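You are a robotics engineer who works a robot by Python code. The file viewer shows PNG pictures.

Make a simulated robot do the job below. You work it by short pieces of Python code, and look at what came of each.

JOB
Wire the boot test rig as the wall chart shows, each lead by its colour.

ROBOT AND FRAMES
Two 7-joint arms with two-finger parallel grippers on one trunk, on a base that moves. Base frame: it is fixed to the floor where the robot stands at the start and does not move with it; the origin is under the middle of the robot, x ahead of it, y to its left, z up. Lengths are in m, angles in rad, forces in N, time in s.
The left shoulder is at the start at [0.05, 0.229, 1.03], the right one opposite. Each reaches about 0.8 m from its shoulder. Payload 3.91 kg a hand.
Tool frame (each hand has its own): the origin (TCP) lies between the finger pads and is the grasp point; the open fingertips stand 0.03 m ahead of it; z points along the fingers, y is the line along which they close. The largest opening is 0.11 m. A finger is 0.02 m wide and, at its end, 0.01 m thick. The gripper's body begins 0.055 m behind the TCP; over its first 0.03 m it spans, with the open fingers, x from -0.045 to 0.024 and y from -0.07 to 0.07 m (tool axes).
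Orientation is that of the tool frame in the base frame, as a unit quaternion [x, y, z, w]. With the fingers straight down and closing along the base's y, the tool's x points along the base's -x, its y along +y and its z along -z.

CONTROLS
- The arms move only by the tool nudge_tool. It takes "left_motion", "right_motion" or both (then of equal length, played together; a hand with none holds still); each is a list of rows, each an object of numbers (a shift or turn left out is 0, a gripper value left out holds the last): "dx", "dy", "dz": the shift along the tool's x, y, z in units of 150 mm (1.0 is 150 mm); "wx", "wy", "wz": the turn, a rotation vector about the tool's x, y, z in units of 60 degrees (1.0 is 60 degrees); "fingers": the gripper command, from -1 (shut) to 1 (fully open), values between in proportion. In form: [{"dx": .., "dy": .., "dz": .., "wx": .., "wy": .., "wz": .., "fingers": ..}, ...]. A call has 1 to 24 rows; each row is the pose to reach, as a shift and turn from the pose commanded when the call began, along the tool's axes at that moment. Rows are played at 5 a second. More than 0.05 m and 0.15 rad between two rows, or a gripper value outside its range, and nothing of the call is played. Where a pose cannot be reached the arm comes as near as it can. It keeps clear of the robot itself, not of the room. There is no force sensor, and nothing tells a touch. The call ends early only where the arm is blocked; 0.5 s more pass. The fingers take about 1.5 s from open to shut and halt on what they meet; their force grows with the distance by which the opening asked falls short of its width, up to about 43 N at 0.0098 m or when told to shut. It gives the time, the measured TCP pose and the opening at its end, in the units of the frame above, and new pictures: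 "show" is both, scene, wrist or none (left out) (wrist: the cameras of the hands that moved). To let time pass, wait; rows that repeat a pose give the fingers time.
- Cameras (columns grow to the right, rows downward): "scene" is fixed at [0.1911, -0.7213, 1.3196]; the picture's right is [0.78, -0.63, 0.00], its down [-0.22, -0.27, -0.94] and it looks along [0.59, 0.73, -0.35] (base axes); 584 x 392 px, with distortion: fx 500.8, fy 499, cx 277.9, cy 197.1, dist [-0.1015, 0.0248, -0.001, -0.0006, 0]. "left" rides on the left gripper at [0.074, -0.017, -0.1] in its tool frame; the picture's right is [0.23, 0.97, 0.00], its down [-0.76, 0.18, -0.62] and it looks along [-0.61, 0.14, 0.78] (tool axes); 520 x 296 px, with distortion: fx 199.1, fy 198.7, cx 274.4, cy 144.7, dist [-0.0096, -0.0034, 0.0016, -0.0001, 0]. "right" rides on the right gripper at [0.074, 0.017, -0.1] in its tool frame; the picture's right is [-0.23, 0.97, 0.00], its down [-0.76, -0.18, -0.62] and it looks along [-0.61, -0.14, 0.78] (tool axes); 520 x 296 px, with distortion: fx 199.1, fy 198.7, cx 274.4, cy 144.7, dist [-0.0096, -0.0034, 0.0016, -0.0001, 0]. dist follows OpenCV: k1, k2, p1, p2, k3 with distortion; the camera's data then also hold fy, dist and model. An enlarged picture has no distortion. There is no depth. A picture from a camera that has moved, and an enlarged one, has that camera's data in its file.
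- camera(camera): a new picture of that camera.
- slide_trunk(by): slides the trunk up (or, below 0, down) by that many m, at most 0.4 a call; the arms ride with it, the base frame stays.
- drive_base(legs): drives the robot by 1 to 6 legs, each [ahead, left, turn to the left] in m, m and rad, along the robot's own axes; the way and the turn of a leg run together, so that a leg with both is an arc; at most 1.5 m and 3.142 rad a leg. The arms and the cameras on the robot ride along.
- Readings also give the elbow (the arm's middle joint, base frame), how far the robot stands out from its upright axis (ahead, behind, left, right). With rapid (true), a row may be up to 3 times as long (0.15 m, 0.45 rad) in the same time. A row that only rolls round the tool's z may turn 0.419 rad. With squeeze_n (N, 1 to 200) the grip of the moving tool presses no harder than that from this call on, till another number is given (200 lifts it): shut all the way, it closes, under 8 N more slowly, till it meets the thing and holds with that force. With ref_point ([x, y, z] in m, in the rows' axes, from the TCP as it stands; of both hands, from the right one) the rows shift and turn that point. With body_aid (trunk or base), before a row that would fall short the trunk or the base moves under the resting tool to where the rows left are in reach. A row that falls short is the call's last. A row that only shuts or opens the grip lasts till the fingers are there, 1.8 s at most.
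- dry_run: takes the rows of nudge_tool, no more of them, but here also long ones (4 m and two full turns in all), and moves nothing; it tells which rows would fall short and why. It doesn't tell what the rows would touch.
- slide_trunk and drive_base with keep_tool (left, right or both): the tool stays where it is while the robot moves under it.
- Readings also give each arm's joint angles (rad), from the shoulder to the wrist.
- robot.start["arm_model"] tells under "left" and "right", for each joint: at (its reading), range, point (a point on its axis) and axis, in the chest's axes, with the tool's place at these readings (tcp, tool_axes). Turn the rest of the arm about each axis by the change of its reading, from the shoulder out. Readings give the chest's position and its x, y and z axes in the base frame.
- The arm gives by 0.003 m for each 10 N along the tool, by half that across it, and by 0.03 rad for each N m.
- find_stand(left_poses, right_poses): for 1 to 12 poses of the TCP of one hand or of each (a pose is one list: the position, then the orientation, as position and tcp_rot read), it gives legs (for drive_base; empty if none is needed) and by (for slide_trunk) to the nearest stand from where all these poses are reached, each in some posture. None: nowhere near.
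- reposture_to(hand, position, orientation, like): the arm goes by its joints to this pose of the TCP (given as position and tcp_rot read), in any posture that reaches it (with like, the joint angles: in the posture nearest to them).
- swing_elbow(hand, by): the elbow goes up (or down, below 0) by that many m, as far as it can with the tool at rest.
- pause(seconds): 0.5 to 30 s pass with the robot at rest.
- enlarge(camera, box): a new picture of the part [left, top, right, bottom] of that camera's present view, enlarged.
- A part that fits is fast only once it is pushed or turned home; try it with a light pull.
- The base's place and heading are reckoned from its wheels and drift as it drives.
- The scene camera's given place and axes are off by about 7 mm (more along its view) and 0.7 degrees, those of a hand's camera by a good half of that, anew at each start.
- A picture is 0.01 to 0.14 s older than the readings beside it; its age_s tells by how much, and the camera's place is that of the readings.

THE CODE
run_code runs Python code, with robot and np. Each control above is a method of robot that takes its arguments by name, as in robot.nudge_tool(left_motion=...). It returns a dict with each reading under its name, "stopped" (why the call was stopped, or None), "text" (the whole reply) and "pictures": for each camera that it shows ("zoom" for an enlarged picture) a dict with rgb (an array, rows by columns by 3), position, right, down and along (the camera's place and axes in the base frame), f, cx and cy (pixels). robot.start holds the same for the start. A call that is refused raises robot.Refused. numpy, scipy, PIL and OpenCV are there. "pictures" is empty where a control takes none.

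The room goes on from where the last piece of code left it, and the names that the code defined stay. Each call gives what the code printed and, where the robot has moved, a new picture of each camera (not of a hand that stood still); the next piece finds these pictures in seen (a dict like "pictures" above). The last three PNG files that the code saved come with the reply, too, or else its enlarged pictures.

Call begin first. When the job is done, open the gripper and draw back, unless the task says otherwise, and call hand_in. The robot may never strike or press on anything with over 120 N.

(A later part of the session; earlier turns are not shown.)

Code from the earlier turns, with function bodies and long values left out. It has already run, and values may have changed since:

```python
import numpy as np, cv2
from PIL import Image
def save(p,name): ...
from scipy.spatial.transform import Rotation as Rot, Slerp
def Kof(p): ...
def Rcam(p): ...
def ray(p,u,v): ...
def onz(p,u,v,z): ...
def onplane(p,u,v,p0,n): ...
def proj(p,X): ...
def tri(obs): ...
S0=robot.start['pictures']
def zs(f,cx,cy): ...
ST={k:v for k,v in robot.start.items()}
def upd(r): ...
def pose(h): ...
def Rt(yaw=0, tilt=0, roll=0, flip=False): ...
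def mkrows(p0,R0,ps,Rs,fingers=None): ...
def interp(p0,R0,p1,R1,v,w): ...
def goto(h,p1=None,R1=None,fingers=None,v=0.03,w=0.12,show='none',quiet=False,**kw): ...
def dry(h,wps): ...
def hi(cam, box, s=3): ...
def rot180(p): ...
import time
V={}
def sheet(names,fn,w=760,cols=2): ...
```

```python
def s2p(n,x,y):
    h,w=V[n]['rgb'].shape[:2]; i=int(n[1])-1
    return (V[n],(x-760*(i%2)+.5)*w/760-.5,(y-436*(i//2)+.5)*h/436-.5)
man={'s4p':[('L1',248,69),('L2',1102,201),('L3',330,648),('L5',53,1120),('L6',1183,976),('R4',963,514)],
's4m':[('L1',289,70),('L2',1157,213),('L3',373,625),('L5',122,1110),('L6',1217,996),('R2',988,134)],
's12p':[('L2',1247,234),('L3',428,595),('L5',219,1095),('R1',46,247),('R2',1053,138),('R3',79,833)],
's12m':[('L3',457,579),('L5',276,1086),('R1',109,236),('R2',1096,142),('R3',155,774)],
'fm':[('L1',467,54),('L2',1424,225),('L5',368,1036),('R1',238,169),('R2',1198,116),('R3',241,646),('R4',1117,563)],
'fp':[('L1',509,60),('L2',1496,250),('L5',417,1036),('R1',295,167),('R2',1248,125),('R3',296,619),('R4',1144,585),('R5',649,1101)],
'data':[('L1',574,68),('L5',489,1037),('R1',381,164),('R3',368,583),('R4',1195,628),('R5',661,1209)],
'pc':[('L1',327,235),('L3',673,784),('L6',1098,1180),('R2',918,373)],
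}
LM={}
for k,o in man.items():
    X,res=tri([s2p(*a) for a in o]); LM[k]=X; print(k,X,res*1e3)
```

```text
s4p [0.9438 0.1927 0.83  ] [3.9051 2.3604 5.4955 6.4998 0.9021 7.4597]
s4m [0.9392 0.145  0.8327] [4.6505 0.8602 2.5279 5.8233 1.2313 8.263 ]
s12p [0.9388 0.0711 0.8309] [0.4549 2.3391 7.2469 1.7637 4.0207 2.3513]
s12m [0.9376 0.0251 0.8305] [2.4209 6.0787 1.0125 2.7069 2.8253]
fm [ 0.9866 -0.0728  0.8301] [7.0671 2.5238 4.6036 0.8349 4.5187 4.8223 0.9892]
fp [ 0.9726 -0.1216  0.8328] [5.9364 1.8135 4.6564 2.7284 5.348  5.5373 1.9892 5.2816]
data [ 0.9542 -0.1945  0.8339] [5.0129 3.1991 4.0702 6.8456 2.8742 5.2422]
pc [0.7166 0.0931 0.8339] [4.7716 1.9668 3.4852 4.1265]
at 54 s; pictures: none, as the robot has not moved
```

```python
from scipy.optimize import least_squares
import scipy.ndimage as ndi
def refine_blob(p,u,v,kind,rad=26):
    im=p['rgb'].astype(np.float32); x0,y0=int(u)-rad,int(v)-rad
    if x0<0 or y0<0: 
        rad=min(int(u),int(v)); x0,y0=int(u)-rad,int(v)-rad
    c=im[y0:y0+2*rad+1,x0:x0+2*rad+1]
    c=cv2.resize(c,None,fx=4,fy=4,interpolation=cv2.INTER_CUBIC)
    g=c[...,1]; bg=np.percentile(g,70); m0=np.zeros(g.shape,bool); cc=4*rad+2; m0[cc-16:cc+16,cc-16:cc+16]=True
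    fg=np.percentile(g[m0],25); m=ndi.binary_fill_holes(g<(bg+fg)/2); lab,n=ndi.label(m)
    l=np.bincount(lab[m0&m]).argmax(); yy,xx=np.nonzero(lab==l)
    touch=xx.min()==0 or yy.min()==0 or xx.max()==g.shape[1]-1 or yy.max()==g.shape[0]-1
    return x0+(xx.mean()+.5)/4-.5,y0+(yy.mean()+.5)/4-.5,touch
man['phone']=[('L1',440,265)]
OBS=[]
for k,o in man.items():
    for a in o:
        p,u,v=s2p(*a); u2,v2,t=refine_blob(p,u,v,k,32)
        d=np.hypot(u2-u,v2-v)
        if d>3 or t: print(k,a,d,t); u2,v2=u,v
        OBS.append((a[0],k,u2,v2))
HE={'left':np.zeros(6),'right':np.zeros(6)}
def campose(p,he=None,dp=np.zeros(6)):
    # corrected position, rotation (columns right, down, along)
    he=HE[p['cam']] if he is None else he
    R=Rcam(p); tR=p['tR'].as_matrix(); tp=p['tp']
    cl=tR.T@(np.array(p['position'])-tp)+he[:3]; Rl=Rot.from_rotvec(he[3:]).as_matrix()@tR.T@R
    tR2=Rot.from_rotvec(dp[3:]).as_matrix()@tR
    return tp+dp[:3]+tR2@cl,tR2@Rl
for n in ['R1','R2','R3','L1','L2']:
    p=V[n]; tR=p['tR'].as_matrix(); print(n,tR.T@(p['position']-p['tp']),tR.T@p['along'])
def BA(OBS,LM,extra=None,spx=0.7):
    vs=sorted({o[0] for o in OBS}); ks=[k for k in LM if sum(o[1]==k for o in OBS)>=2]
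    ob=[o for o in OBS if o[1] in ks]
    vi=np.array([vs.index(o[0]) for o in ob]); ki=np.array([ks.index(o[1]) for o in ob]); uv=np.array([o[2:4] for o in ob])
    f=np.array([V[v]['f'] for v in vs])[vi]; c=np.array([[V[v]['cx'],V[v]['cy']] for v in vs])[vi]
    x0=np.r_[np.zeros(12+6*len(vs)),np.concatenate([LM[k] for k in ks])]
    def un(x): return {'left':x[:6],'right':x[6:12]},x[12:12+6*len(vs)].reshape(-1,6),x[12+6*len(vs):].reshape(-1,3)
    def res(x,raw=False):
        he,dp,X=un(x); cp=[campose(V[v],he[V[v]['cam']],dp[i]) for i,v in enumerate(vs)]
        o=np.array([a[0] for a in cp])[vi]; R=np.array([a[1] for a in cp])[vi]
        q=np.einsum('ni,nij->nj',X[ki]-o,R); e=q[:,:2]/q[:,2:]*f[:,None]+c-uv
        if raw: return e
        out=[e.ravel()/spx,(x[:12].reshape(2,6)/[.004,.004,.004,.008,.008,.008]).ravel(),(dp/[.001,.001,.001,.003,.003,.003]).ravel()]
        if extra: out.append(extra(dict(zip(ks,X))))
        return np.concatenate(out)
    s=least_squares(res,x0,x_scale=0.001,loss='soft_l1',f_scale=2.5)
    he,dp,X=un(s.x); e=res(s.x,True)
    sd=np.sqrt(np.diag(np.linalg.inv(s.jac.T@s.jac)))
    return he,dict(zip(vs,dp)),dict(zip(ks,X)),list(zip(ob,e)),sd
he,DP,L2,err,sd=BA(OBS,LM)
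print({k:v*1e3 for k,v in he.items()},sd[:12]*1e3)
for k,v in DP.items(): print(k,np.round(v*1e3,1))
print(L2); print('rms',np.sqrt(np.mean([e@e for o,e in err])))
```

```text
fm ('L1', 467, 54) 17.457592241900137 True
fp ('L1', 509, 60) 17.872873840243134 True
pc ('L6', 1098, 1180) 3.5130258014527778 False
R1 [ 0.0735  0.0173 -0.1003] [-0.6074 -0.1398  0.782 ]
R2 [ 0.0749  0.017  -0.0997] [-0.6071 -0.1417  0.7819]
R3 [ 0.0738  0.0184 -0.1004] [-0.6079 -0.1447  0.7806]
L1 [ 0.0718 -0.0174 -0.1001] [-0.6049  0.1414  0.7836]
L2 [ 0.0724 -0.0171 -0.1007] [-0.6061  0.1394  0.783 ]
{'left': array([-5.6778, -1.7985,  3.9686, -0.6635, -1.9634,  9.8392]), 'right': array([  0.4628,   4.2427,  -0.6164,   0.0722, -11.8092,  -7.5732])} [1.8012 1.4187 2.911  3.4572 3.9176 3.6081 1.5547 1.5224 2.9131 3.9218
 3.5769 3.7234]
L1 [-0.8 -0.2  0.1 -0.6 -0.7  0.7]
L2 [-0.3 -0.1 -0.5 -0.3  1.1 -0.1]
L3 [-0.1  0.1  0.3 -0.1 -0.1 -0.7]
L5 [ 0.5 -0.1 -0.2  0.4 -0.3 -0.8]
L6 [ 0.9  0.9  0.1  0.9  0.3 -0.1]
R1 [-0.3  0.1 -0.2 -0.   0.9  0.5]
R2 [ 0.  -0.2  0.2 -0.4 -1.2  0.7]
R3 [ 0.2 -0.5 -0.4 -0.6  0.2 -0.6]
R4 [-0.2  0.7  0.5  2.  -0.3  2. ]
R5 [ 0.2 -0.7 -0.1 -0.5 -0.4 -1.7]
{'s4p': array([0.9374, 0.1857, 0.8405]), 's4m': array([0.9361, 0.1407, 0.8405]), 's12p': array([0.9342, 0.0707, 0.8402]), 's12m': array([0.9329, 0.0256, 0.8401]), 'fm': array([ 0.9791, -0.0697,  0.8406]), 'fp': array([ 0.9675, -0.1183,  0.8405]), 'data': array([ 0.9497, -0.191 ,  0.8408]), 'pc': array([0.7185, 0.0924, 0.8394])}
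rms 0.18441207679118227
at 54 s; pictures: none, as the robot has not moved
```

```python
HE=he; LM.update(L2)
def cor(p,dp=None):
    o,R=campose(p,None,np.zeros(6) if dp is None else dp); q=dict(p); q.update(position=o,right=R[:,0],down=R[:,1],along=R[:,2]); return q
def CV(n): return cor(V[n],DP.get(n))
def rect(p,c,ex,ey,w,h,res):
    # picture of the plane through c; ex to the right, ey down
    c,ex,ey=map(lambda a:np.array(a,float),(c,ex,ey))
    o=c-ex*res*(w-1)/2-ey*res*(h-1)/2
    H=Kof(p)@Rcam(p).T@np.array([ex*res,ey*res,o-p['position']]).T
    return cv2.warpPerspective(p['rgb'],H,(w,h),flags=cv2.INTER_CUBIC|cv2.WARP_INVERSE_MAP),o
def hp(im):
    g=im.astype(np.float32).mean(2); return cv2.GaussianBlur(g,(0,0),1.2)-cv2.GaussianBlur(g,(0,0),8)
for a,b,c in [('R1','R4',[0.90,-0.24]),('R1','R3',[0.91,-0.25]),('L3','L4',[0.80,0.16]),('L2','L4',[0.80,0.17])]:
    sc_=[]
    zs_=np.arange(0.785,0.82,0.0005)
    for z in zs_:
        A=hp(rect(CV(a),[*c,z],[0,-1,0],[-1,0,0],100,100,0.0005)[0]);B=hp(rect(CV(b),[*c,z],[0,-1,0],[-1,0,0],100,100,0.0005)[0])
        sc_.append(np.corrcoef(A.ravel(),B.ravel())[0,1])
    print(a,b,zs_[np.argmax(sc_)],max(sc_))
```

```text
R1 R4 0.8009999999999983 0.4824636213671366
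R1 R3 0.8014999999999982 0.5959898361328406
L3 L4 0.8104999999999972 0.8417351883890328
L2 L4 0.8014999999999982 0.05494927135532196
at 54 s; pictures: none, as the robot has not moved
```

```python
ZT=0.801
def fingermask(n):
    p=V[n]; im=p['rgb'].astype(int); return im
names=[n for n in V if n[1]!='0']
def match_plane(c,ex,ey,w,h,res,tag,half=16,srch=7,thr=0.8,maxn=120,okcol=None):
    ims={}
    n_=np.cross(ex,ey)
    for n in names:
        q=CV(n); d=np.array(c)-q['position']
        if np.dot(d,n_)/np.linalg.norm(d)<0.4: continue
        im,o=rect(q,c,ex,ey,w,h,res)
        # behind the camera
        yy,xx=np.mgrid[:h,:w]; P=o+xx[...,None]*res*np.array(ex)+yy[...,None]*res*np.array(ey)
        dep=(P-q['position'])@q['along']; ok=(dep>0.05)&(dep<0.36)&(im.sum(2)>12)
        if okcol is not None: ok&=okcol(im)
        ok=cv2.erode(ok.astype(np.uint8),np.ones((2*half+9,2*half+9)))>0
        ims[n]=(hp(im),ok,q)
    out=[];lm={};used=np.zeros((h,w),np.uint8)
    for n,(g,ok,q) in ims.items():
        pts=cv2.goodFeaturesToTrack(g,maxn,0.03,half*1.3,mask=(ok&(used==0)).astype(np.uint8),blockSize=11)
        if pts is None: continue
        for x,y in pts[:,0].astype(int):
            m=half+srch
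            if x<m or y<m or x>=w-m or y>=h-m: continue
            T=g[y-half:y+half+1,x-half:x+half+1]; got=[(n,x,y)]
            for n2,(g2,ok2,q2) in ims.items():
                if n2==n or not ok2[y,x]: continue
                r=cv2.matchTemplate(g2[y-m:y+m+1,x-m:x+m+1],T,cv2.TM_CCOEFF_NORMED); j,i=np.unravel_index(r.argmax(),r.shape)
                if r[j,i]<thr or min(i,j)==0 or max(i,j)==2*srch: continue
                dx=0.5*(r[j,i-1]-r[j,i+1])/(r[j,i-1]-2*r[j,i]+r[j,i+1]); dy=0.5*(r[j-1,i]-r[j+1,i])/(r[j-1,i]-2*r[j,i]+r[j+1,i])
                got.append((n2,x+i-srch+dx,y+j-srch+dy))
            if len(got)>=2:
                k=f'{tag}{len(lm)}'; lm[k]=o+x*res*np.array(ex)+y*res*np.array(ey); cv2.circle(used,(int(x),int(y)),half,1,-1)
                for n2,a,b in got: out.append((n2,k,*proj(ims[n2][2],o+a*res*np.array(ex)+b*res*np.array(ey))))
    return out,lm
def tabcol(im):
    im=im.astype(float); return (im[...,1]>im[...,0]*1.01)&(im[...,1]>im[...,2]*1.06)&(im[...,1]>55)
o1,l1=match_plane([0.85,0,ZT],[0,-1,0],[-1,0,0],1500,900,0.0006,'t',okcol=tabcol,thr=0.7,maxn=25)
print(len(o1),len(l1),{n:sum(o[0]==n for o in o1) for n in names})
exf=LM['data']-LM['fm']; exf[2]=0; exf/=np.linalg.norm(exf)
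exs=LM['s12m']-LM['s4p']; exs[2]=0; exs/=np.linalg.norm(exs)
o2,l2=match_plane((LM['data']+LM['fm'])/2,exf,[0,0,-1],400,170,0.0004,'f',maxn=8,thr=0.85)
o3,l3=match_plane((LM['s12m']+LM['s4p'])/2+[0,0,0.015],exs,[0,0,-1],520,250,0.0004,'s',maxn=10,thr=0.85)
print(len(o2),len(l2),len(o3),len(l3))
def ext(X):
    z=np.array([v[2] for k,v in X.items() if k[0]=='t']); return (z-z.mean())/0.0002
t=time.time()
OB2=OBS+o1+o2+o3
he,DP,L2,err,sd=BA(OB2,{**LM,**l1,**l2,**l3},ext,spx=0.5); print(time.time()-t)
print({k:v*1e3 for k,v in he.items()},sd[:12]*1e3)
for k,v in DP.items(): print(k,np.round(v*1e3,1))
print({k:L2[k] for k in LM if k in L2}); e=np.array([np.linalg.norm(e) for o,e in err]); print(np.percentile(e,[50,80,95,100]))
z=np.array([v[2] for k,v in L2.items() if k[0]=='t']); print(z.mean(),z.std())
```

```text
113 45 {'R1': 0, 'R2': 0, 'R3': 0, 'R4': 0, 'R5': 4, 'R6': 3, 'L1': 18, 'L2': 21, 'L3': 13, 'L4': 28, 'L5': 10, 'L6': 16}
10 4 75 29
7.906362771987915
{'left': array([-6.428 , -0.6807,  2.9545,  2.8506,  0.3976,  9.6358]), 'right': array([  0.4457,   5.8567,  -0.9978,   3.8022, -10.7771,  -6.0279])} [1.2637 1.0085 2.6425 2.0064 2.1821 2.7709 1.2332 1.124  2.6731 2.768
 2.7944 2.8742]
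L1 [-0.8 -0.1  0.6  0.3  0.3 -0. ]
L2 [ 0.  -0.  -1.7 -0.5  1.  -1.2]
L3 [-0.3  0.8 -0.4 -1.1 -0.5 -0. ]
L4 [-0.5 -0.6  1.9 -2.3 -1.1 -0.6]
L5 [ 0.8  0.1 -0.6 -0.1  0.3 -1.4]
L6 [ 0.8  0.5  0.2 -1.5  1.2  1.9]
R1 [-0.3 -0.1 -0.1  0.4  0.9  0.1]
R2 [ 0.3 -0.2 -0.2 -0.1 -1.6  1.4]
R3 [ 0.3 -0.5 -0.4 -1.5  0.2 -0.8]
R4 [-0.3  0.8  0.6  1.9 -0.3  2.5]
R5 [-0.5 -0.6  0.3 -0.6 -0.2 -2. ]
R6 [ 0.7  0.  -0.1  0.  -1.1 -0.6]
{'s4p': array([0.9379, 0.1859, 0.8396]), 's4m': array([0.9365, 0.1408, 0.8397]), 's12p': array([0.9345, 0.0707, 0.8397]), 's12m': array([0.9332, 0.0257, 0.8397]), 'fm': array([ 0.979 , -0.0698,  0.8405]), 'fp': array([ 0.9672, -0.1184,  0.8406]), 'data': array([ 0.9494, -0.1912,  0.8409]), 'pc': array([0.7184, 0.0924, 0.8395])}
[0.1535 0.5715 1.9446 6.7452]
0.8004137682384155 9.916475487558264e-05
at 54 s; pictures: none, as the robot has not moved
```

```python
good=[o for o,e in err if np.linalg.norm(e)<1.5]
def ext(X):
    z=np.array([v[2] for k,v in X.items() if k[0]=='t']); zs=np.array([X[k][2] for k in ['s4p','s4m','s12p','s12m','fm','fp','data']])
    return np.r_[(z-z.mean())/0.0002,(zs-zs.mean())/0.0001]
he,DP,L2,err,sd=BA(good,{**LM,**l1,**l2,**l3},ext,spx=0.4); HE=he
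LM.update({k:L2[k] for k in LM if k in L2}); ZT=np.mean([v[2] for k,v in L2.items() if k[0]=='t'])
print({k:v*1e3 for k,v in he.items()},sd[:12]*1e3,LM,ZT)
from PIL import ImageDraw
def ortho(q,x0,x1,y0,y1,z,res=0.0005,grid=0.05):
    w,h=int((y1-y0)/res),int((x1-x0)/res)
    im,o=rect(q,[(x0+x1)/2,(y0+y1)/2,z],[0,-1,0],[-1,0,0],w,h,res)
    I=Image.fromarray(im); d=ImageDraw.Draw(I,'RGBA')
    for x in np.arange(np.ceil(x0/grid),np.floor(x1/grid)+1)*grid:
        r=(o[0]-x)/res; d.line([(0,r),(w,r)],fill=(255,255,0,70)); d.text((2,r),f'{x:.2f}',fill=(255,255,0,255))
    for y in np.arange(np.ceil(y0/grid),np.floor(y1/grid)+1)*grid:
        c=(o[1]-y)/res; d.line([(c,0),(c,h)],fill=(255,255,0,70)); d.text((c+2,2),f'{y:.2f}',fill=(255,255,0,255))
    return np.array(I)
Image.fromarray(np.hstack([ortho(CV('L2'),0.6,1.1,0.0,0.45,ZT+0.003,0.0007),ortho(CV('R1'),0.6,1.1,-0.4,0.0,ZT+0.003,0.0007)])).save('a.png')
Image.fromarray(np.hstack([ortho(CV('L1'),0.55,1.05,-0.25,0.45,ZT+0.003,0.0008),ortho(CV('R5'),0.55,1.05,-0.35,0.1,ZT+0.003,0.0008)])).save('b.png')
r=goto('left',[0.865,0.22,1.0],Rt(-100,5))
r=goto('left',[0.85,0.20,0.96],Rt(-100,5))
V['Lw1']=rot180(hi('left',[180,0,353,99],6)); save(V['Lw1'],'c.png')
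```

```text
{'left': array([-5.9552, -0.9856,  2.9967,  1.4697, -1.2775, 10.123 ]), 'right': array([  1.0067,   4.937 ,  -1.4212,   1.0878, -12.5042,  -5.7375])} [1.2184 0.9484 2.627  1.7714 2.0137 2.7281 1.1819 0.9942 2.6601 2.3245
 2.5595 2.8139] {'s4p': array([0.9376, 0.1859, 0.8405]), 's4m': array([0.9363, 0.1409, 0.8405]), 's12p': array([0.9342, 0.0708, 0.8405]), 's12m': array([0.9329, 0.0258, 0.8405]), 'fm': array([ 0.9793, -0.0697,  0.8405]), 'fp': array([ 0.9676, -0.1184,  0.8405]), 'data': array([ 0.9498, -0.1913,  0.8405]), 'pc': array([0.7183, 0.0926, 0.8395])} 0.8007505340047547
left [0.8646 0.219  0.998 ] err mm [-0.4 -1.  -2. ] deg 0.28 gap 0.11 q [ 1.68  0.35 -1.6   0.69  1.72 -1.64 -1.4 ]
left [0.8506 0.1983 0.9606] err mm [ 0.6 -1.7  0.6] deg 0.34 gap 0.11 q [ 1.63  0.39 -1.64  0.85  1.73 -1.55 -1.29]
at 59 s; pictures: scene, left, a.png, b.png, c.png
```

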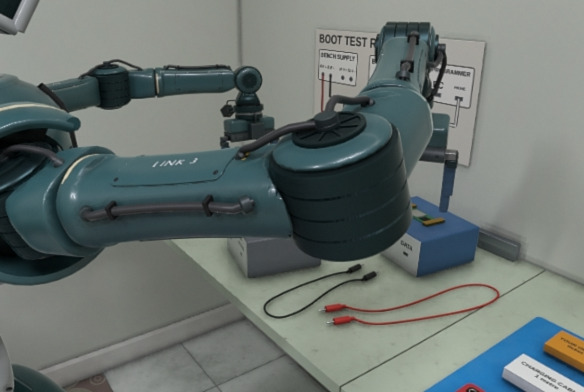

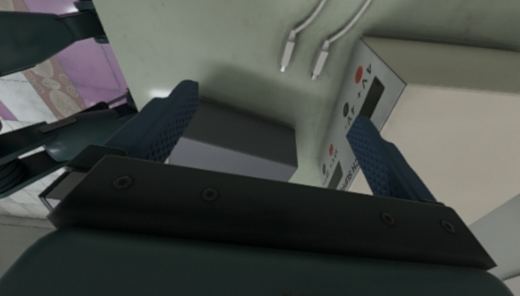

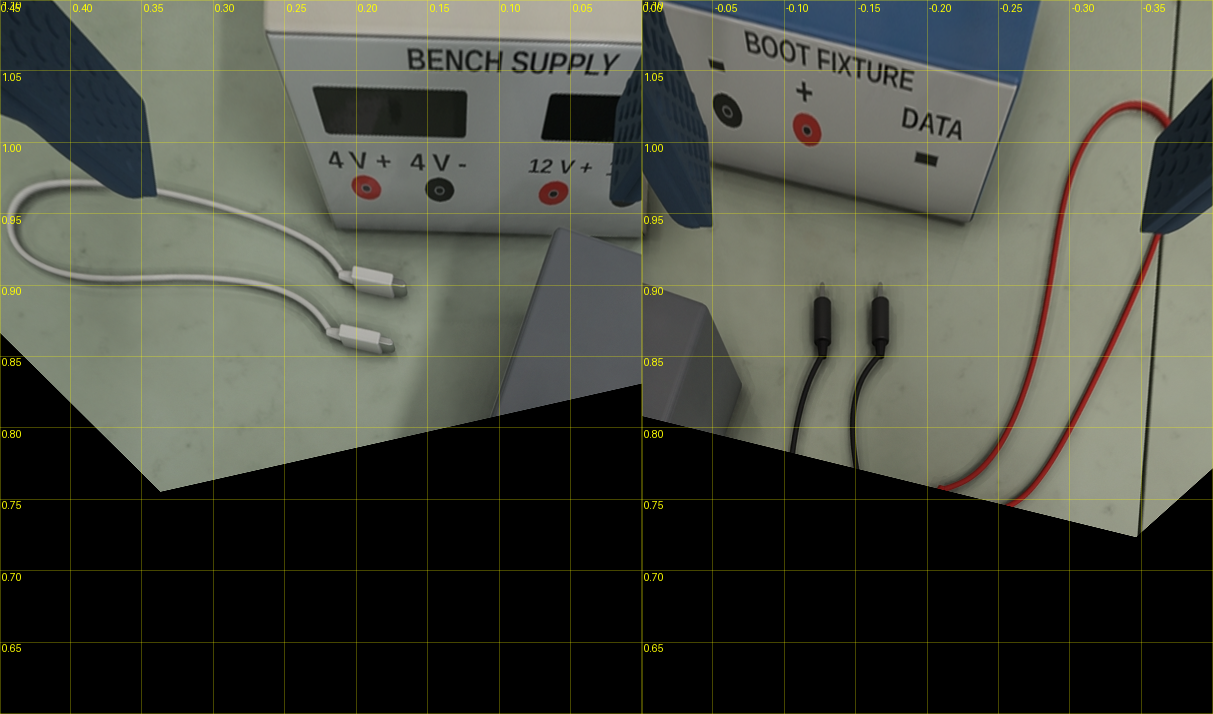

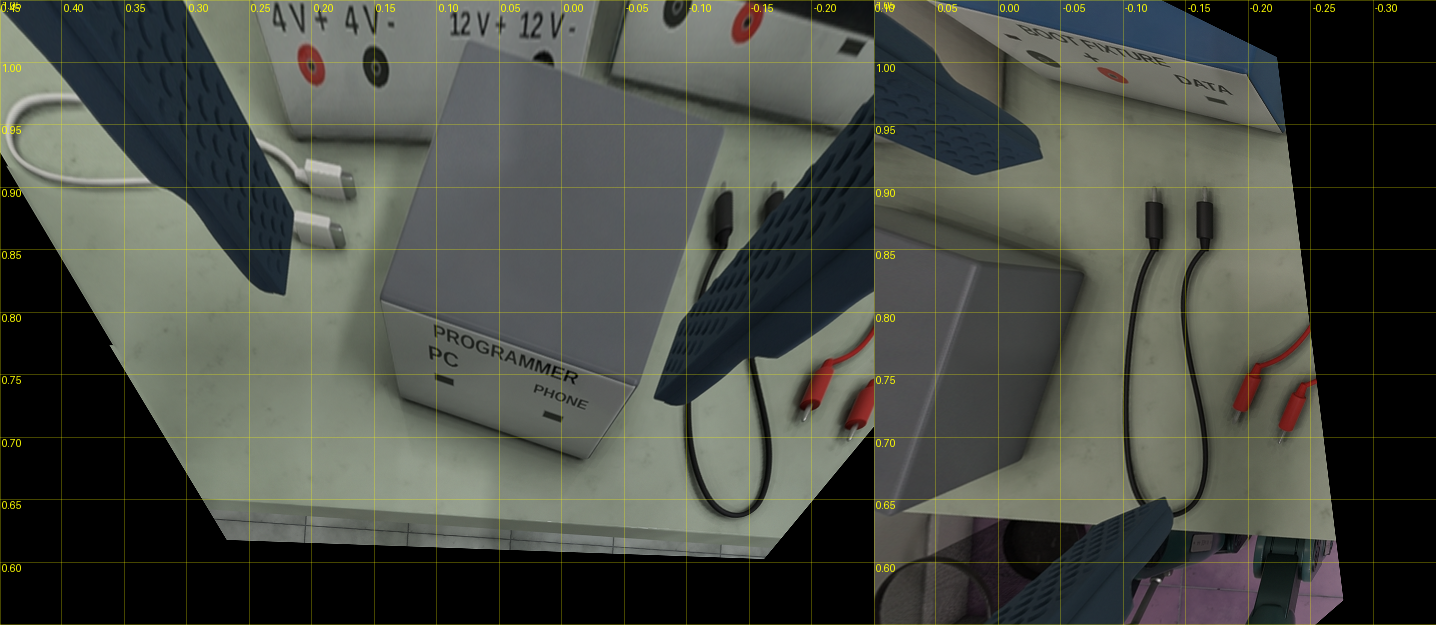

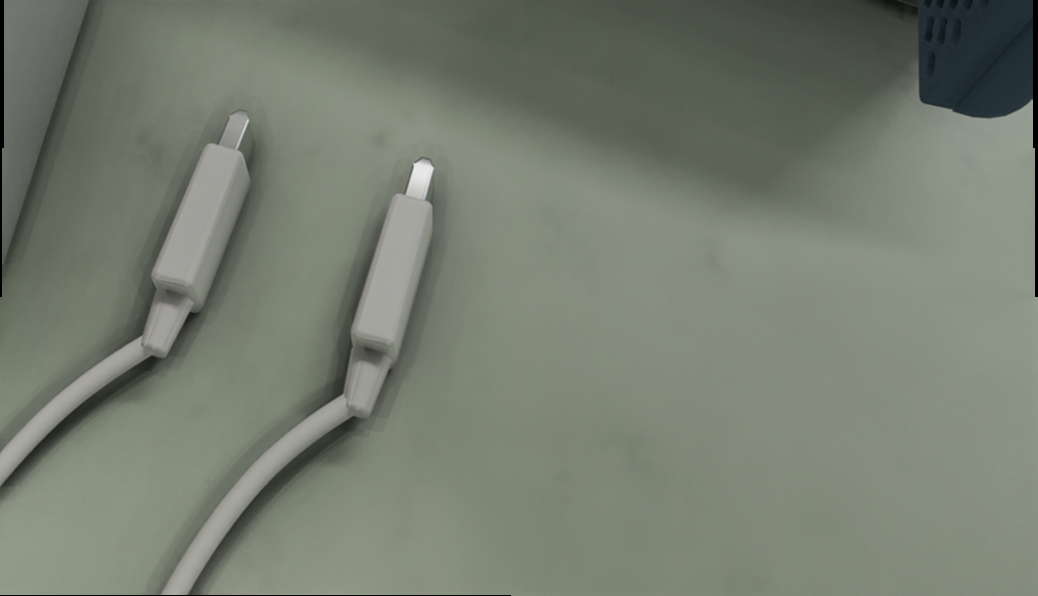

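```python
r=goto('left',[0.80,0.2,1.0],Rt(-70,10))
r=goto('left',[0.62,0.07,0.98],Rt(-19,20))
r=goto('left',[0.635,0.04,0.885],Rt(-19,25))
V['Lp']=rot180(hi('left',[190,30,363,129],6)); save(V['Lp'],'c.png')
```

```text
left [0.8    0.1998 1.0018] err mm [ 0.  -0.2  1.8] deg 0.20 gap 0.11 q [ 1.73  0.64 -1.64  1.31  1.78 -1.48 -0.56]
left [0.6205 0.0725 0.98  ] err mm [0.5 2.5 0. ] deg 0.28 gap 0.11 q [ 1.8   0.61 -1.7   2.22  1.38 -1.36  1.31]
left [0.6335 0.0378 0.8813] err mm [-1.5 -2.2 -3.7] deg 0.59 gap 0.11 q [ 1.59  0.48 -1.86  2.14  0.99 -1.24  1.46]
at 64 s; pictures: scene, left, c.png
```

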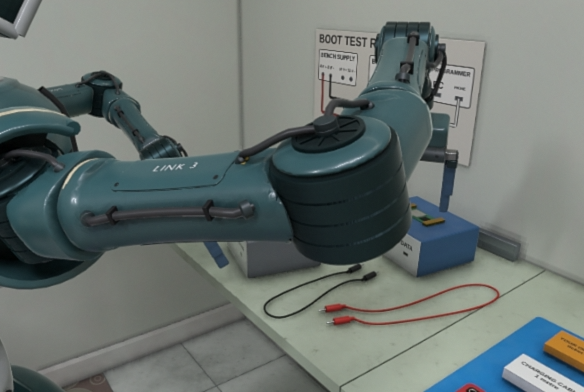

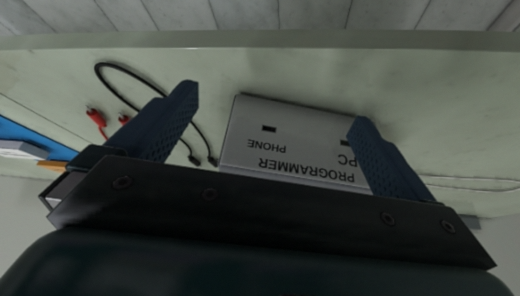

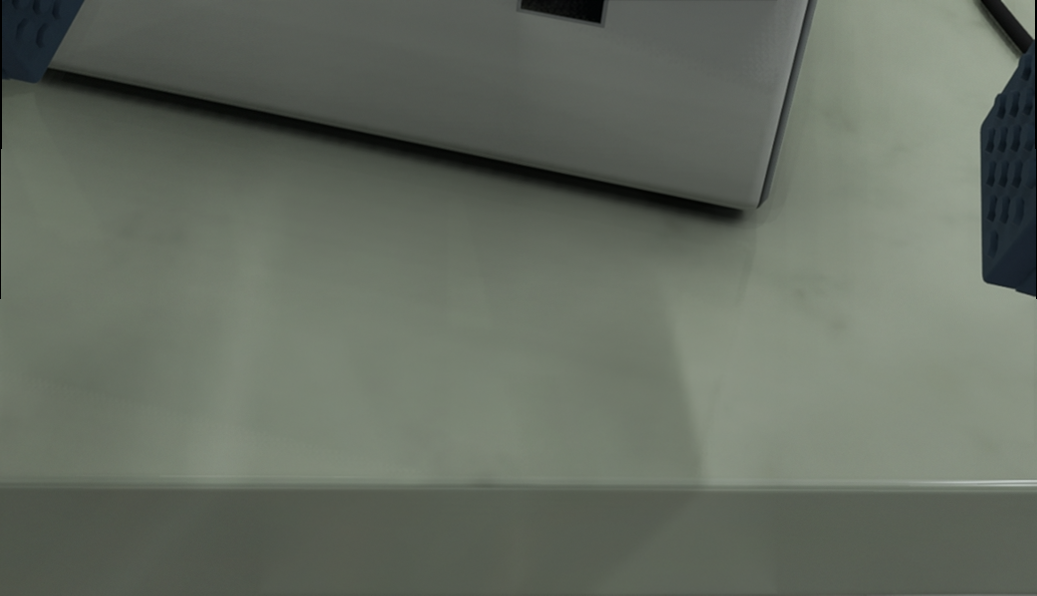

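```python
V['Lp']=rot180(hi('left',[190,85,363,184],6))
q=cor(V['Lp'])
LM['phone']=tri([(CV('L1'),*[o[2:4] for o in OBS if o[1]=='phone'][0]),(q,*refine_blob(q,562,327,'',70)[:2])])[0]
print(LM['phone'],LM['pc'])
exp_=LM['phone']-LM['pc']; print(np.linalg.norm(exp_)); exp_[2]=0; exp_/=np.linalg.norm(exp_); print(exp_)
im,_=rect(q,LM['phone'],exp_,[0,0,-1],600,400,0.00005)
save(q,'c.png'); Image.fromarray(np.clip(im*1.8,0,255).astype(np.uint8)).save('b.png')
r=robot.camera(camera='left'); print(r['text']); print(r.keys())
```

```text
[0.6922 0.0171 0.8408] [0.7183 0.0926 0.8395]
0.07990430065218936
[-0.3265 -0.9452  0.    ]
taken
dict_keys(['stopped', 'text', 'taken', 'pictures'])
at 64 s; pictures: c.png, b.png
```

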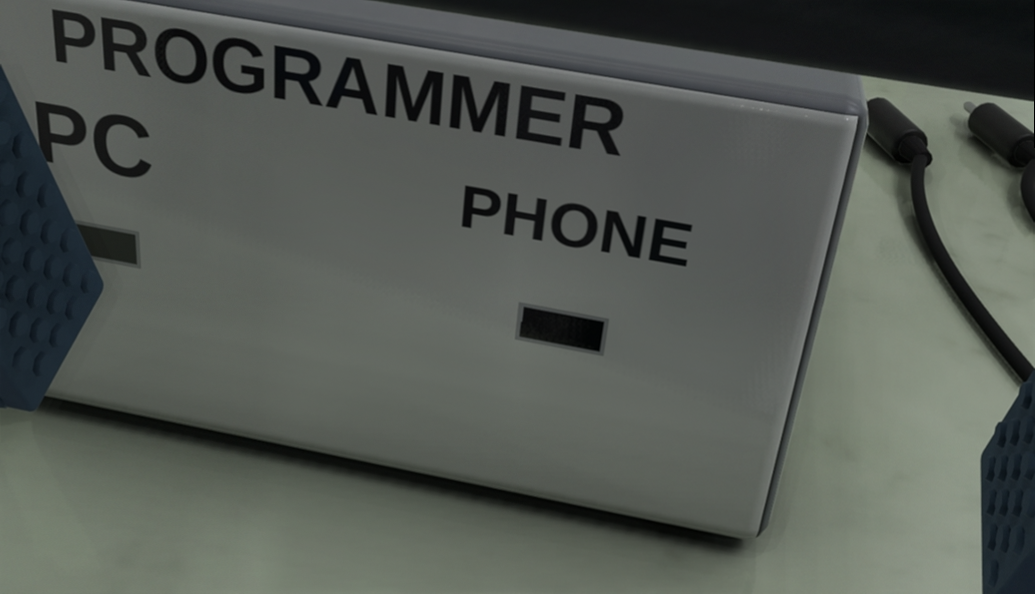

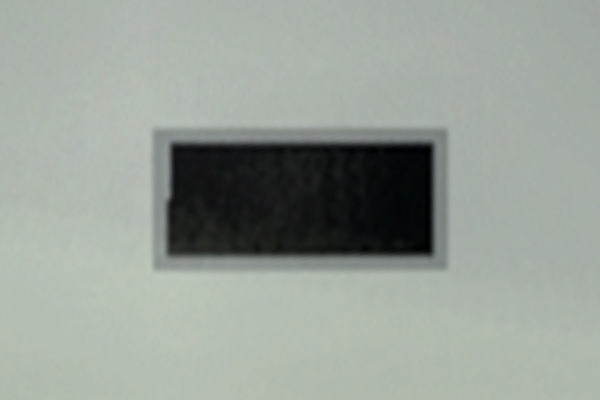

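```python
def grip(h,gap=None,f=None,n=3,**kw):
    f=(gap/0.11*2-1) if f is None else f
    r=upd(robot.nudge_tool(**{h+'_motion':[dict(fingers=float(f))]*n},**kw))
    if r['stopped']: print(r['stopped'])
    return ST[h+'_finger_gap']
NOM={'left':np.array([0.074,-0.017,-0.1]),'right':np.array([0.074,0.017,-0.1])}
r=goto('left',[0.62,0.10,0.98],Rt(-19,20))
r=goto('left',[0.76,0.28,0.95],Rt(-60,15))
FV={}
for g in [0.11,0.05,0.016]:
    gg=grip('left',g); FV['left',g]=rot180(hi('left',[170,60,400,159],5)); FV['left',g]['gap']=gg; print(gg)
# camera in tool frame, averaged
CT={}
for h in ['left','right']:
    ps=[v for v in V.values() if v['cam']==h]
    cl=np.mean([v['tR'].inv().apply(v['position']-v['tp']) for v in ps],0)
    Rl=Rot.from_matrix([v['tR'].as_matrix().T@Rcam(v) for v in ps]).mean()
    print(h,cl,Rl.as_matrix().T); CT[h]=(NOM[h],Rl)
def intool(p):
    h=p['cam']; q=dict(p); R=Rot.from_rotvec(HE[h][3:]).as_matrix()@CT[h][1].as_matrix()
    q.update(position=CT[h][0]+HE[h][:3],right=R[:,0],down=R[:,1],along=R[:,2]); return q
ims=[]
for g in [0.11,0.05,0.016]:
    p=FV['left',g]; q=intool(p); im=np.clip(p['rgb']*1.6,0,255).astype(np.uint8).copy()
    for s in(-1,1):
        y=s*p['gap']/2
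        P=proj(q,[[0.01,y,0],[0.01,y,0.03],[-0.01,y,0.03],[-0.01,y,0]])
        cv2.polylines(im,[np.round(P*16).astype(np.int32)],False,(255,255,0),1,cv2.LINE_AA,4)
    ims.append(im)
Image.fromarray(np.vstack(ims)).save('a.png')
```

```text
left [0.6188 0.1009 0.9818] err mm [-1.2  0.9  1.8] deg 0.13 gap 0.11 q [ 1.81  0.72 -1.72  2.26  1.39 -1.34  1.24]
left [0.7598 0.2809 0.9511] err mm [-0.2  0.9  1.1] deg 0.19 gap 0.11 q [ 1.71  0.96 -1.75  1.56  1.77 -1.27 -0.48]
0.11
0.0498
0.0159
left [ 0.0731 -0.0169 -0.0999] [[-0.2278 -0.9737 -0.0005]
 [ 0.7617 -0.1785  0.6229]
 [-0.6066  0.1416  0.7823]]
right [ 0.0737  0.0181 -0.0998] [[ 0.2275 -0.9738  0.0004]
 [ 0.7616  0.1782  0.6231]
 [-0.6068 -0.1414  0.7821]]
at 70 s; pictures: scene, left, a.png
```

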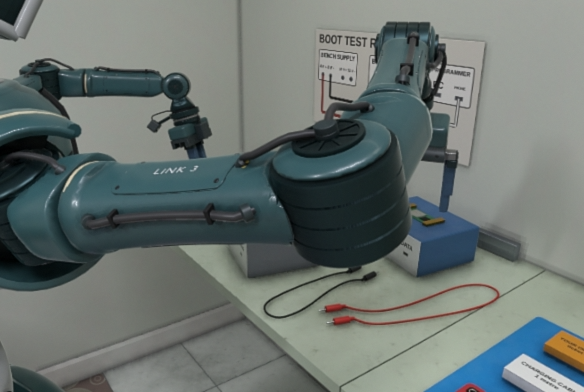

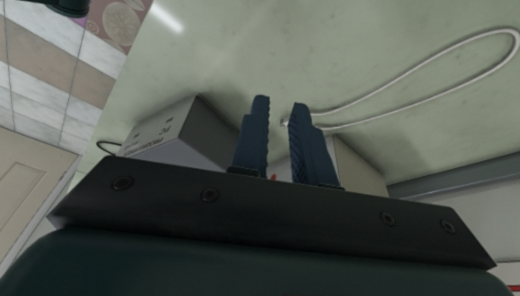

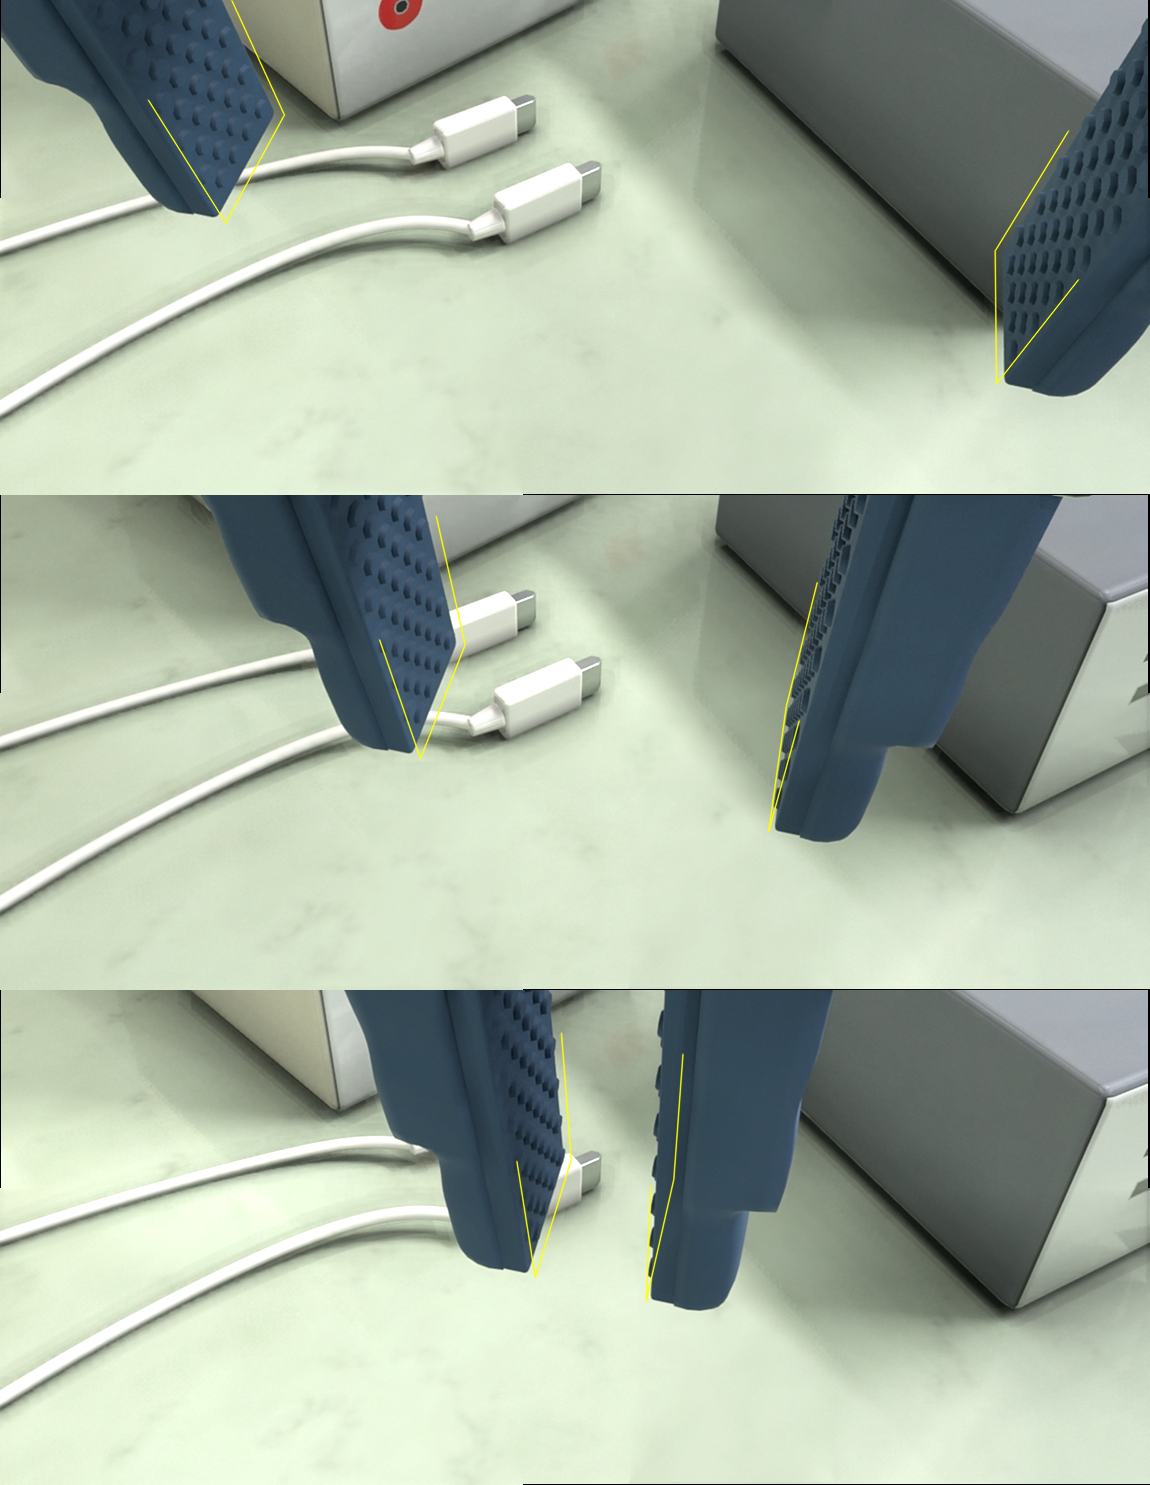

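```python
qa=cor(V['Lw1']); qb=cor(FV['left',0.11])
print(tri([(qa,424,160),(qb,599,162)]),tri([(qa,242,112),(qb,533,96)]))
print(tri([(qa,357,410),(qb,471,231)]),tri([(qa,153,350),(qb,411,154)]))
for z in [0.8155]:
  for uv in [(396,195),(430,203),(352,334),(390,343),(207,144),(241,151),(153,274),(188,284)]: print(uv,onz(qa,*uv,z))
def frame(yaw,pitch=0,roll=0): return Rot.from_euler('ZYX',[yaw,-pitch,roll],degrees=True).as_matrix()
def boxedges(x0,x1,w,t):
    c=np.array([[x,y,z] for x in(x0,x1) for y in(-w/2,w/2) for z in(-t/2,t/2)])
    return [c[[i,j]] for i in range(8) for j in range(i) if bin(i^j).count('1')==1]
USB=dict(L=0.028,W=0.015,T=0.009,l=0.010,w=0.012,t=0.0044)
def usb_edges(): return boxedges(-USB['L']/2,USB['L']/2,USB['W'],USB['T'])+boxedges(USB['L']/2,USB['L']/2+USB['l'],USB['w'],USB['t'])
def crop_overlay(q,c,polys,half=0.035,size=500,gain=1.3,col=(255,0,255)):
    # virtual camera aimed at c, upright
    o=q['position']; a=np.array(c)-o; d=np.linalg.norm(a); a/=d
    rt=np.cross(q['down'],a); rt/=np.linalg.norm(rt); dn=np.cross(a,rt)
    v=dict(position=o,right=rt,down=dn,along=a,f=size/2/half*d,cx=(size-1)/2,cy=(size-1)/2)
    H=Kof(q)@Rcam(q).T@Rcam(v)@np.linalg.inv(Kof(v))
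    v['rgb']=cv2.warpPerspective(q['rgb'],H,(size,size),flags=cv2.INTER_CUBIC|cv2.WARP_INVERSE_MAP)
    im=np.clip(v['rgb']*gain,0,255).astype(np.uint8).copy()
    for P in polys: cv2.polylines(im,[np.round(np.atleast_2d(proj(v,P))*16).astype(np.int32)],False,col,1,cv2.LINE_AA,4)
    return im,v
def place(edges,c,R): return [e@R.T+c for e in edges]
W1=(np.array([0.8618,0.1960,ZT+0.0075]),frame(-103,0,90)); W2=(np.array([0.9010,0.1875,ZT+0.0075]),frame(-103,0,90))
rows=[]
for c,R in(W1,W2):
    rows.append(np.hstack([crop_overlay(q,c,place(usb_edges(),c,R),0.03,480)[0] for q in(qa,qb,CV('L1'))]))
Image.fromarray(np.vstack(rows)).save('a.png')
```

```text
(array([0.8558, 0.1729, 0.8129]), array([0.0009, 0.0009])) (array([0.8953, 0.1644, 0.8129]), array([0.0009, 0.0009]))
(array([0.8653, 0.2185, 0.808 ]), array([0.0009, 0.0009])) (array([0.9047, 0.2102, 0.8087]), array([0.001, 0.001]))
(396, 195) [0.8613 0.1824 0.8155]
(430, 203) [0.8544 0.1836 0.8155]
(352, 334) [0.8674 0.2085 0.8155]
(390, 343) [0.8602 0.2098 0.8155]
(207, 144) [0.9011 0.1737 0.8155]
(241, 151) [0.8939 0.1749 0.8155]
(153, 274) [0.9065 0.1997 0.8155]
(188, 284) [0.8995 0.2012 0.8155]
at 70 s; pictures: a.png
```

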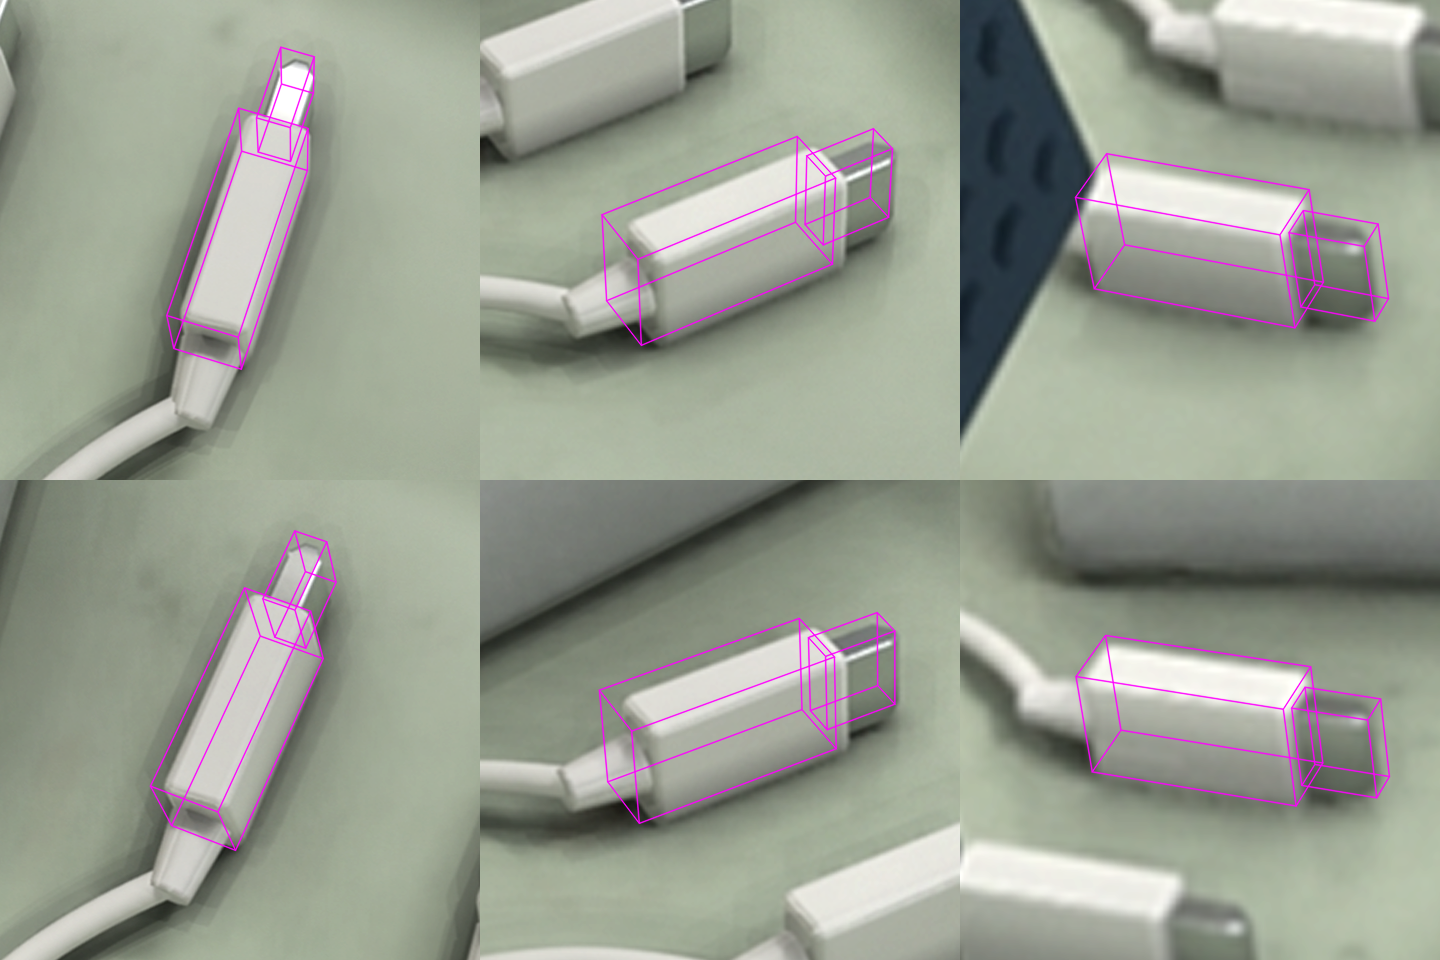

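```python
USB.update(L=0.028,W=0.014,T=0.008,l=0.009,w=0.011,t=0.004)
def s2c(n,x,y): p,u,v=s2p(n,x,y); return (CV(n),u,v)
print('sup top FL',tri([s2c('L2',1068,116),s2c('L3',300,576),s2c('L4',921,721)]))
print('sup top FR',tri([s2c('R2',1124,71),s2c('R3',155,667),s2c('L5',309,1006)]))
print('prog top FL',tri([s2c('L1',275,178),s2c('L6',1076,1090),s2c('L3',660,757)]))
print('prog top BR',tri([s2c('L6',1451,1194),s2c('R2',1198,197),s2c('R1',214,297)]))
print('prog top BL',tri([s2c('L2',1254,260),s2c('R2',1021,141),s2c('L4',1086,571)]))
print('fix top FR',tri([s2c('R1',427,119),s2c('R4',1232,610),s2c('R5',712,1254)]))
print('bin',onz(*s2c('R5',215,936),0.3),onz(*s2c('R5',245,985),0.3),tri([s2c('R5',207,935),s2c('R6',1237,907)]))
def plen(P): P=np.array(P); return np.linalg.norm(np.diff(P,axis=0),axis=1).sum()
print('white',plen([(0.866,0.219),(0.89,0.24),(0.903,0.28),(0.905,0.35),(0.907,0.40),(0.92,0.433),(0.945,0.442),(0.968,0.425),(0.972,0.38),(0.958,0.31),(0.937,0.245),(0.922,0.222),(0.906,0.21)]))
print('black',plen([(0.85,-0.125),(0.81,-0.11),(0.72,-0.102),(0.66,-0.109),(0.64,-0.125),(0.638,-0.145),(0.66,-0.163),(0.70,-0.166),(0.80,-0.148),(0.83,-0.152),(0.85,-0.166)]))
print('red',plen([(0.757,-0.208),(0.775,-0.24),(0.83,-0.272),(0.95,-0.295),(1.0,-0.31),(1.027,-0.34),(1.01,-0.37),(0.94,-0.363),(0.80,-0.297),(0.76,-0.27),(0.745,-0.245)]))
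```

```text
sup top FL (array([0.9407, 0.2129, 0.9177]), array([0.0002, 0.0009, 0.001 ]))
sup top FR (array([ 0.9381, -0.0031,  0.9146]), array([0.0022, 0.0016, 0.0006]))
prog top FL (array([0.7322, 0.1275, 0.8835]), array([0.0009, 0.0003, 0.0008]))
prog top BR (array([ 0.8301, -0.0702,  0.8835]), array([0.0003, 0.0004, 0.0001]))
prog top BL (array([0.8814, 0.0767, 0.8817]), array([0.0003, 0.0003, 0.0001]))
fix top FR (array([ 0.9416, -0.2295,  0.8845]), array([0.0011, 0.0015, 0.0009]))
bin [0.114  0.7853 0.3   ] [0.3005 0.5577 0.3   ] (array([0.4272, 0.2645, 0.6751]), array([0.0071, 0.0071]))
white 0.5169890112957723
black 0.46401744869205047
red 0.6521163057898612
at 70 s; pictures: none, as the robot has not moved
```

```python
def at(P,R,pt): return np.array(P,float)-R.apply(pt)
def rel(h,d,rot=None,pt=(0,0,0),v=0.01,w=0.08,fingers=None,hold=1,quiet=False,**kw):
    # shift by d (base axes) and turn by rot (base axes) about tool point pt, from the commanded pose
    p0,R0=pose(h); d=np.array(d,float); rv=np.zeros(3) if rot is None else rot.as_rotvec(); c=p0+R0.apply(pt)
    n=max(1,int(np.ceil(max(np.linalg.norm(d)/v,np.linalg.norm(rv)/w))))
    ts=list(np.arange(1,n+1)/n)+[1]*hold; assert len(ts)<=24
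    Rs=[Rot.from_rotvec(t*rv)*R0 for t in ts]; ps=[c+t*d-R.apply(pt) for t,R in zip(ts,Rs)]
    r=upd(robot.nudge_tool(**{h+'_motion':mkrows(p0,R0,ps,Rs,fingers)},**kw))
    if r['stopped']: print('STOPPED',r['stopped'])
    p,R=pose(h)
    if not quiet: print(h,p,'moved mm',np.round((p+R.apply(pt)-c)*1e3,1),'gap',ST[h+'_finger_gap'])
    return r
def toolfromcam(q):
    # tool pose that goes with a corrected picture
    t=intool(q); R=Rcam(q)@Rcam(t).T; return q['position']-R@t['position'],Rot.from_matrix(R)
RING={'s4p':exs,'s4m':exs,'s12p':exs,'s12m':exs,'fm':exf,'fp':exf}
def locate(p,keys,verbose=True,sp=0.001,sr=0.003):
    q=cor(p); ob=[]
    for k in keys:
        u,v=proj(q,LM[k]); rad=int(0.016*q['f']/np.dot(LM[k]-q['position'],q['along']))
        h,w=p['rgb'].shape[:2]
        if not(rad<u<w-rad-1 and rad<v<h-rad-1): print(k,'outside'); continue
        u2,v2,t=refine_blob(p,u,v,k,rad)
        if t: print(k,'touches'); continue
        u2,v2,t=refine_blob(p,u2,v2,k,rad); ob.append((k,u2,v2))
    if not ob: return q
    def res(x): 
        c=cor(p,x); return np.r_[np.concatenate([(proj(c,LM[k])-[u,v])/0.8 for k,u,v in ob]),x/np.array([sp]*3+[sr]*3)]
    s=least_squares(res,np.zeros(6),x_scale=1e-3)
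    if verbose: print('locate',[o[0] for o in ob],np.round(s.x*1e3,1),np.round(s.fun[:-6]*0.8,1))
    return cor(p,s.x)
grip('left',f=-1,squeeze_n=15)
W1=(np.array([0.8612,0.1958,ZT+0.007]),frame(-103,0,90)); W2=(np.array([0.9003,0.1872,ZT+0.007]),frame(-103,0,90))
fw=np.array([np.cos(np.radians(-13)),np.sin(np.radians(-13)),0]); Z=np.array([0,0,1.])
EDGE=np.array([0.01,0,0.029]); R=Rt(-13,15)
tgt=W1[0]+fw*0.008; tgt[2]=ZT+0.0105
goto('left',at(tgt+Z*0.10-fw*0.02,R,EDGE),R)
goto('left',at(tgt+Z*0.025,R,EDGE),R,v=0.015)
p=rot180(hi('left',[190,40,363,139],6)); q=locate(p,['s4m','s4p']); tp,tR=toolfromcam(q); print(tp+tR.apply(EDGE),tgt)
save(q,'b.png')
Image.fromarray(crop_overlay(q,W1[0],place(usb_edges(),*W1),0.04,600)[0]).save('a.png')
```

```text
left [0.8536 0.1971 0.9398] err mm [ 1.9941 -0.915  -2.0506] deg 0.41 gap 0.0 q [ 1.68  0.55 -1.78  1.22  1.6  -1.22  0.46]
left [0.8695 0.1946 0.8684] err mm [-1.5933  1.084   1.5494] deg 0.34 gap 0.0 q [ 1.56  0.46 -1.84  1.06  1.6  -1.08  0.4 ]
s4m outside
s4p outside
[0.8683 0.1927 0.8376] [0.869  0.194  0.8113]
at 76 s; pictures: scene, left, b.png, a.png
```

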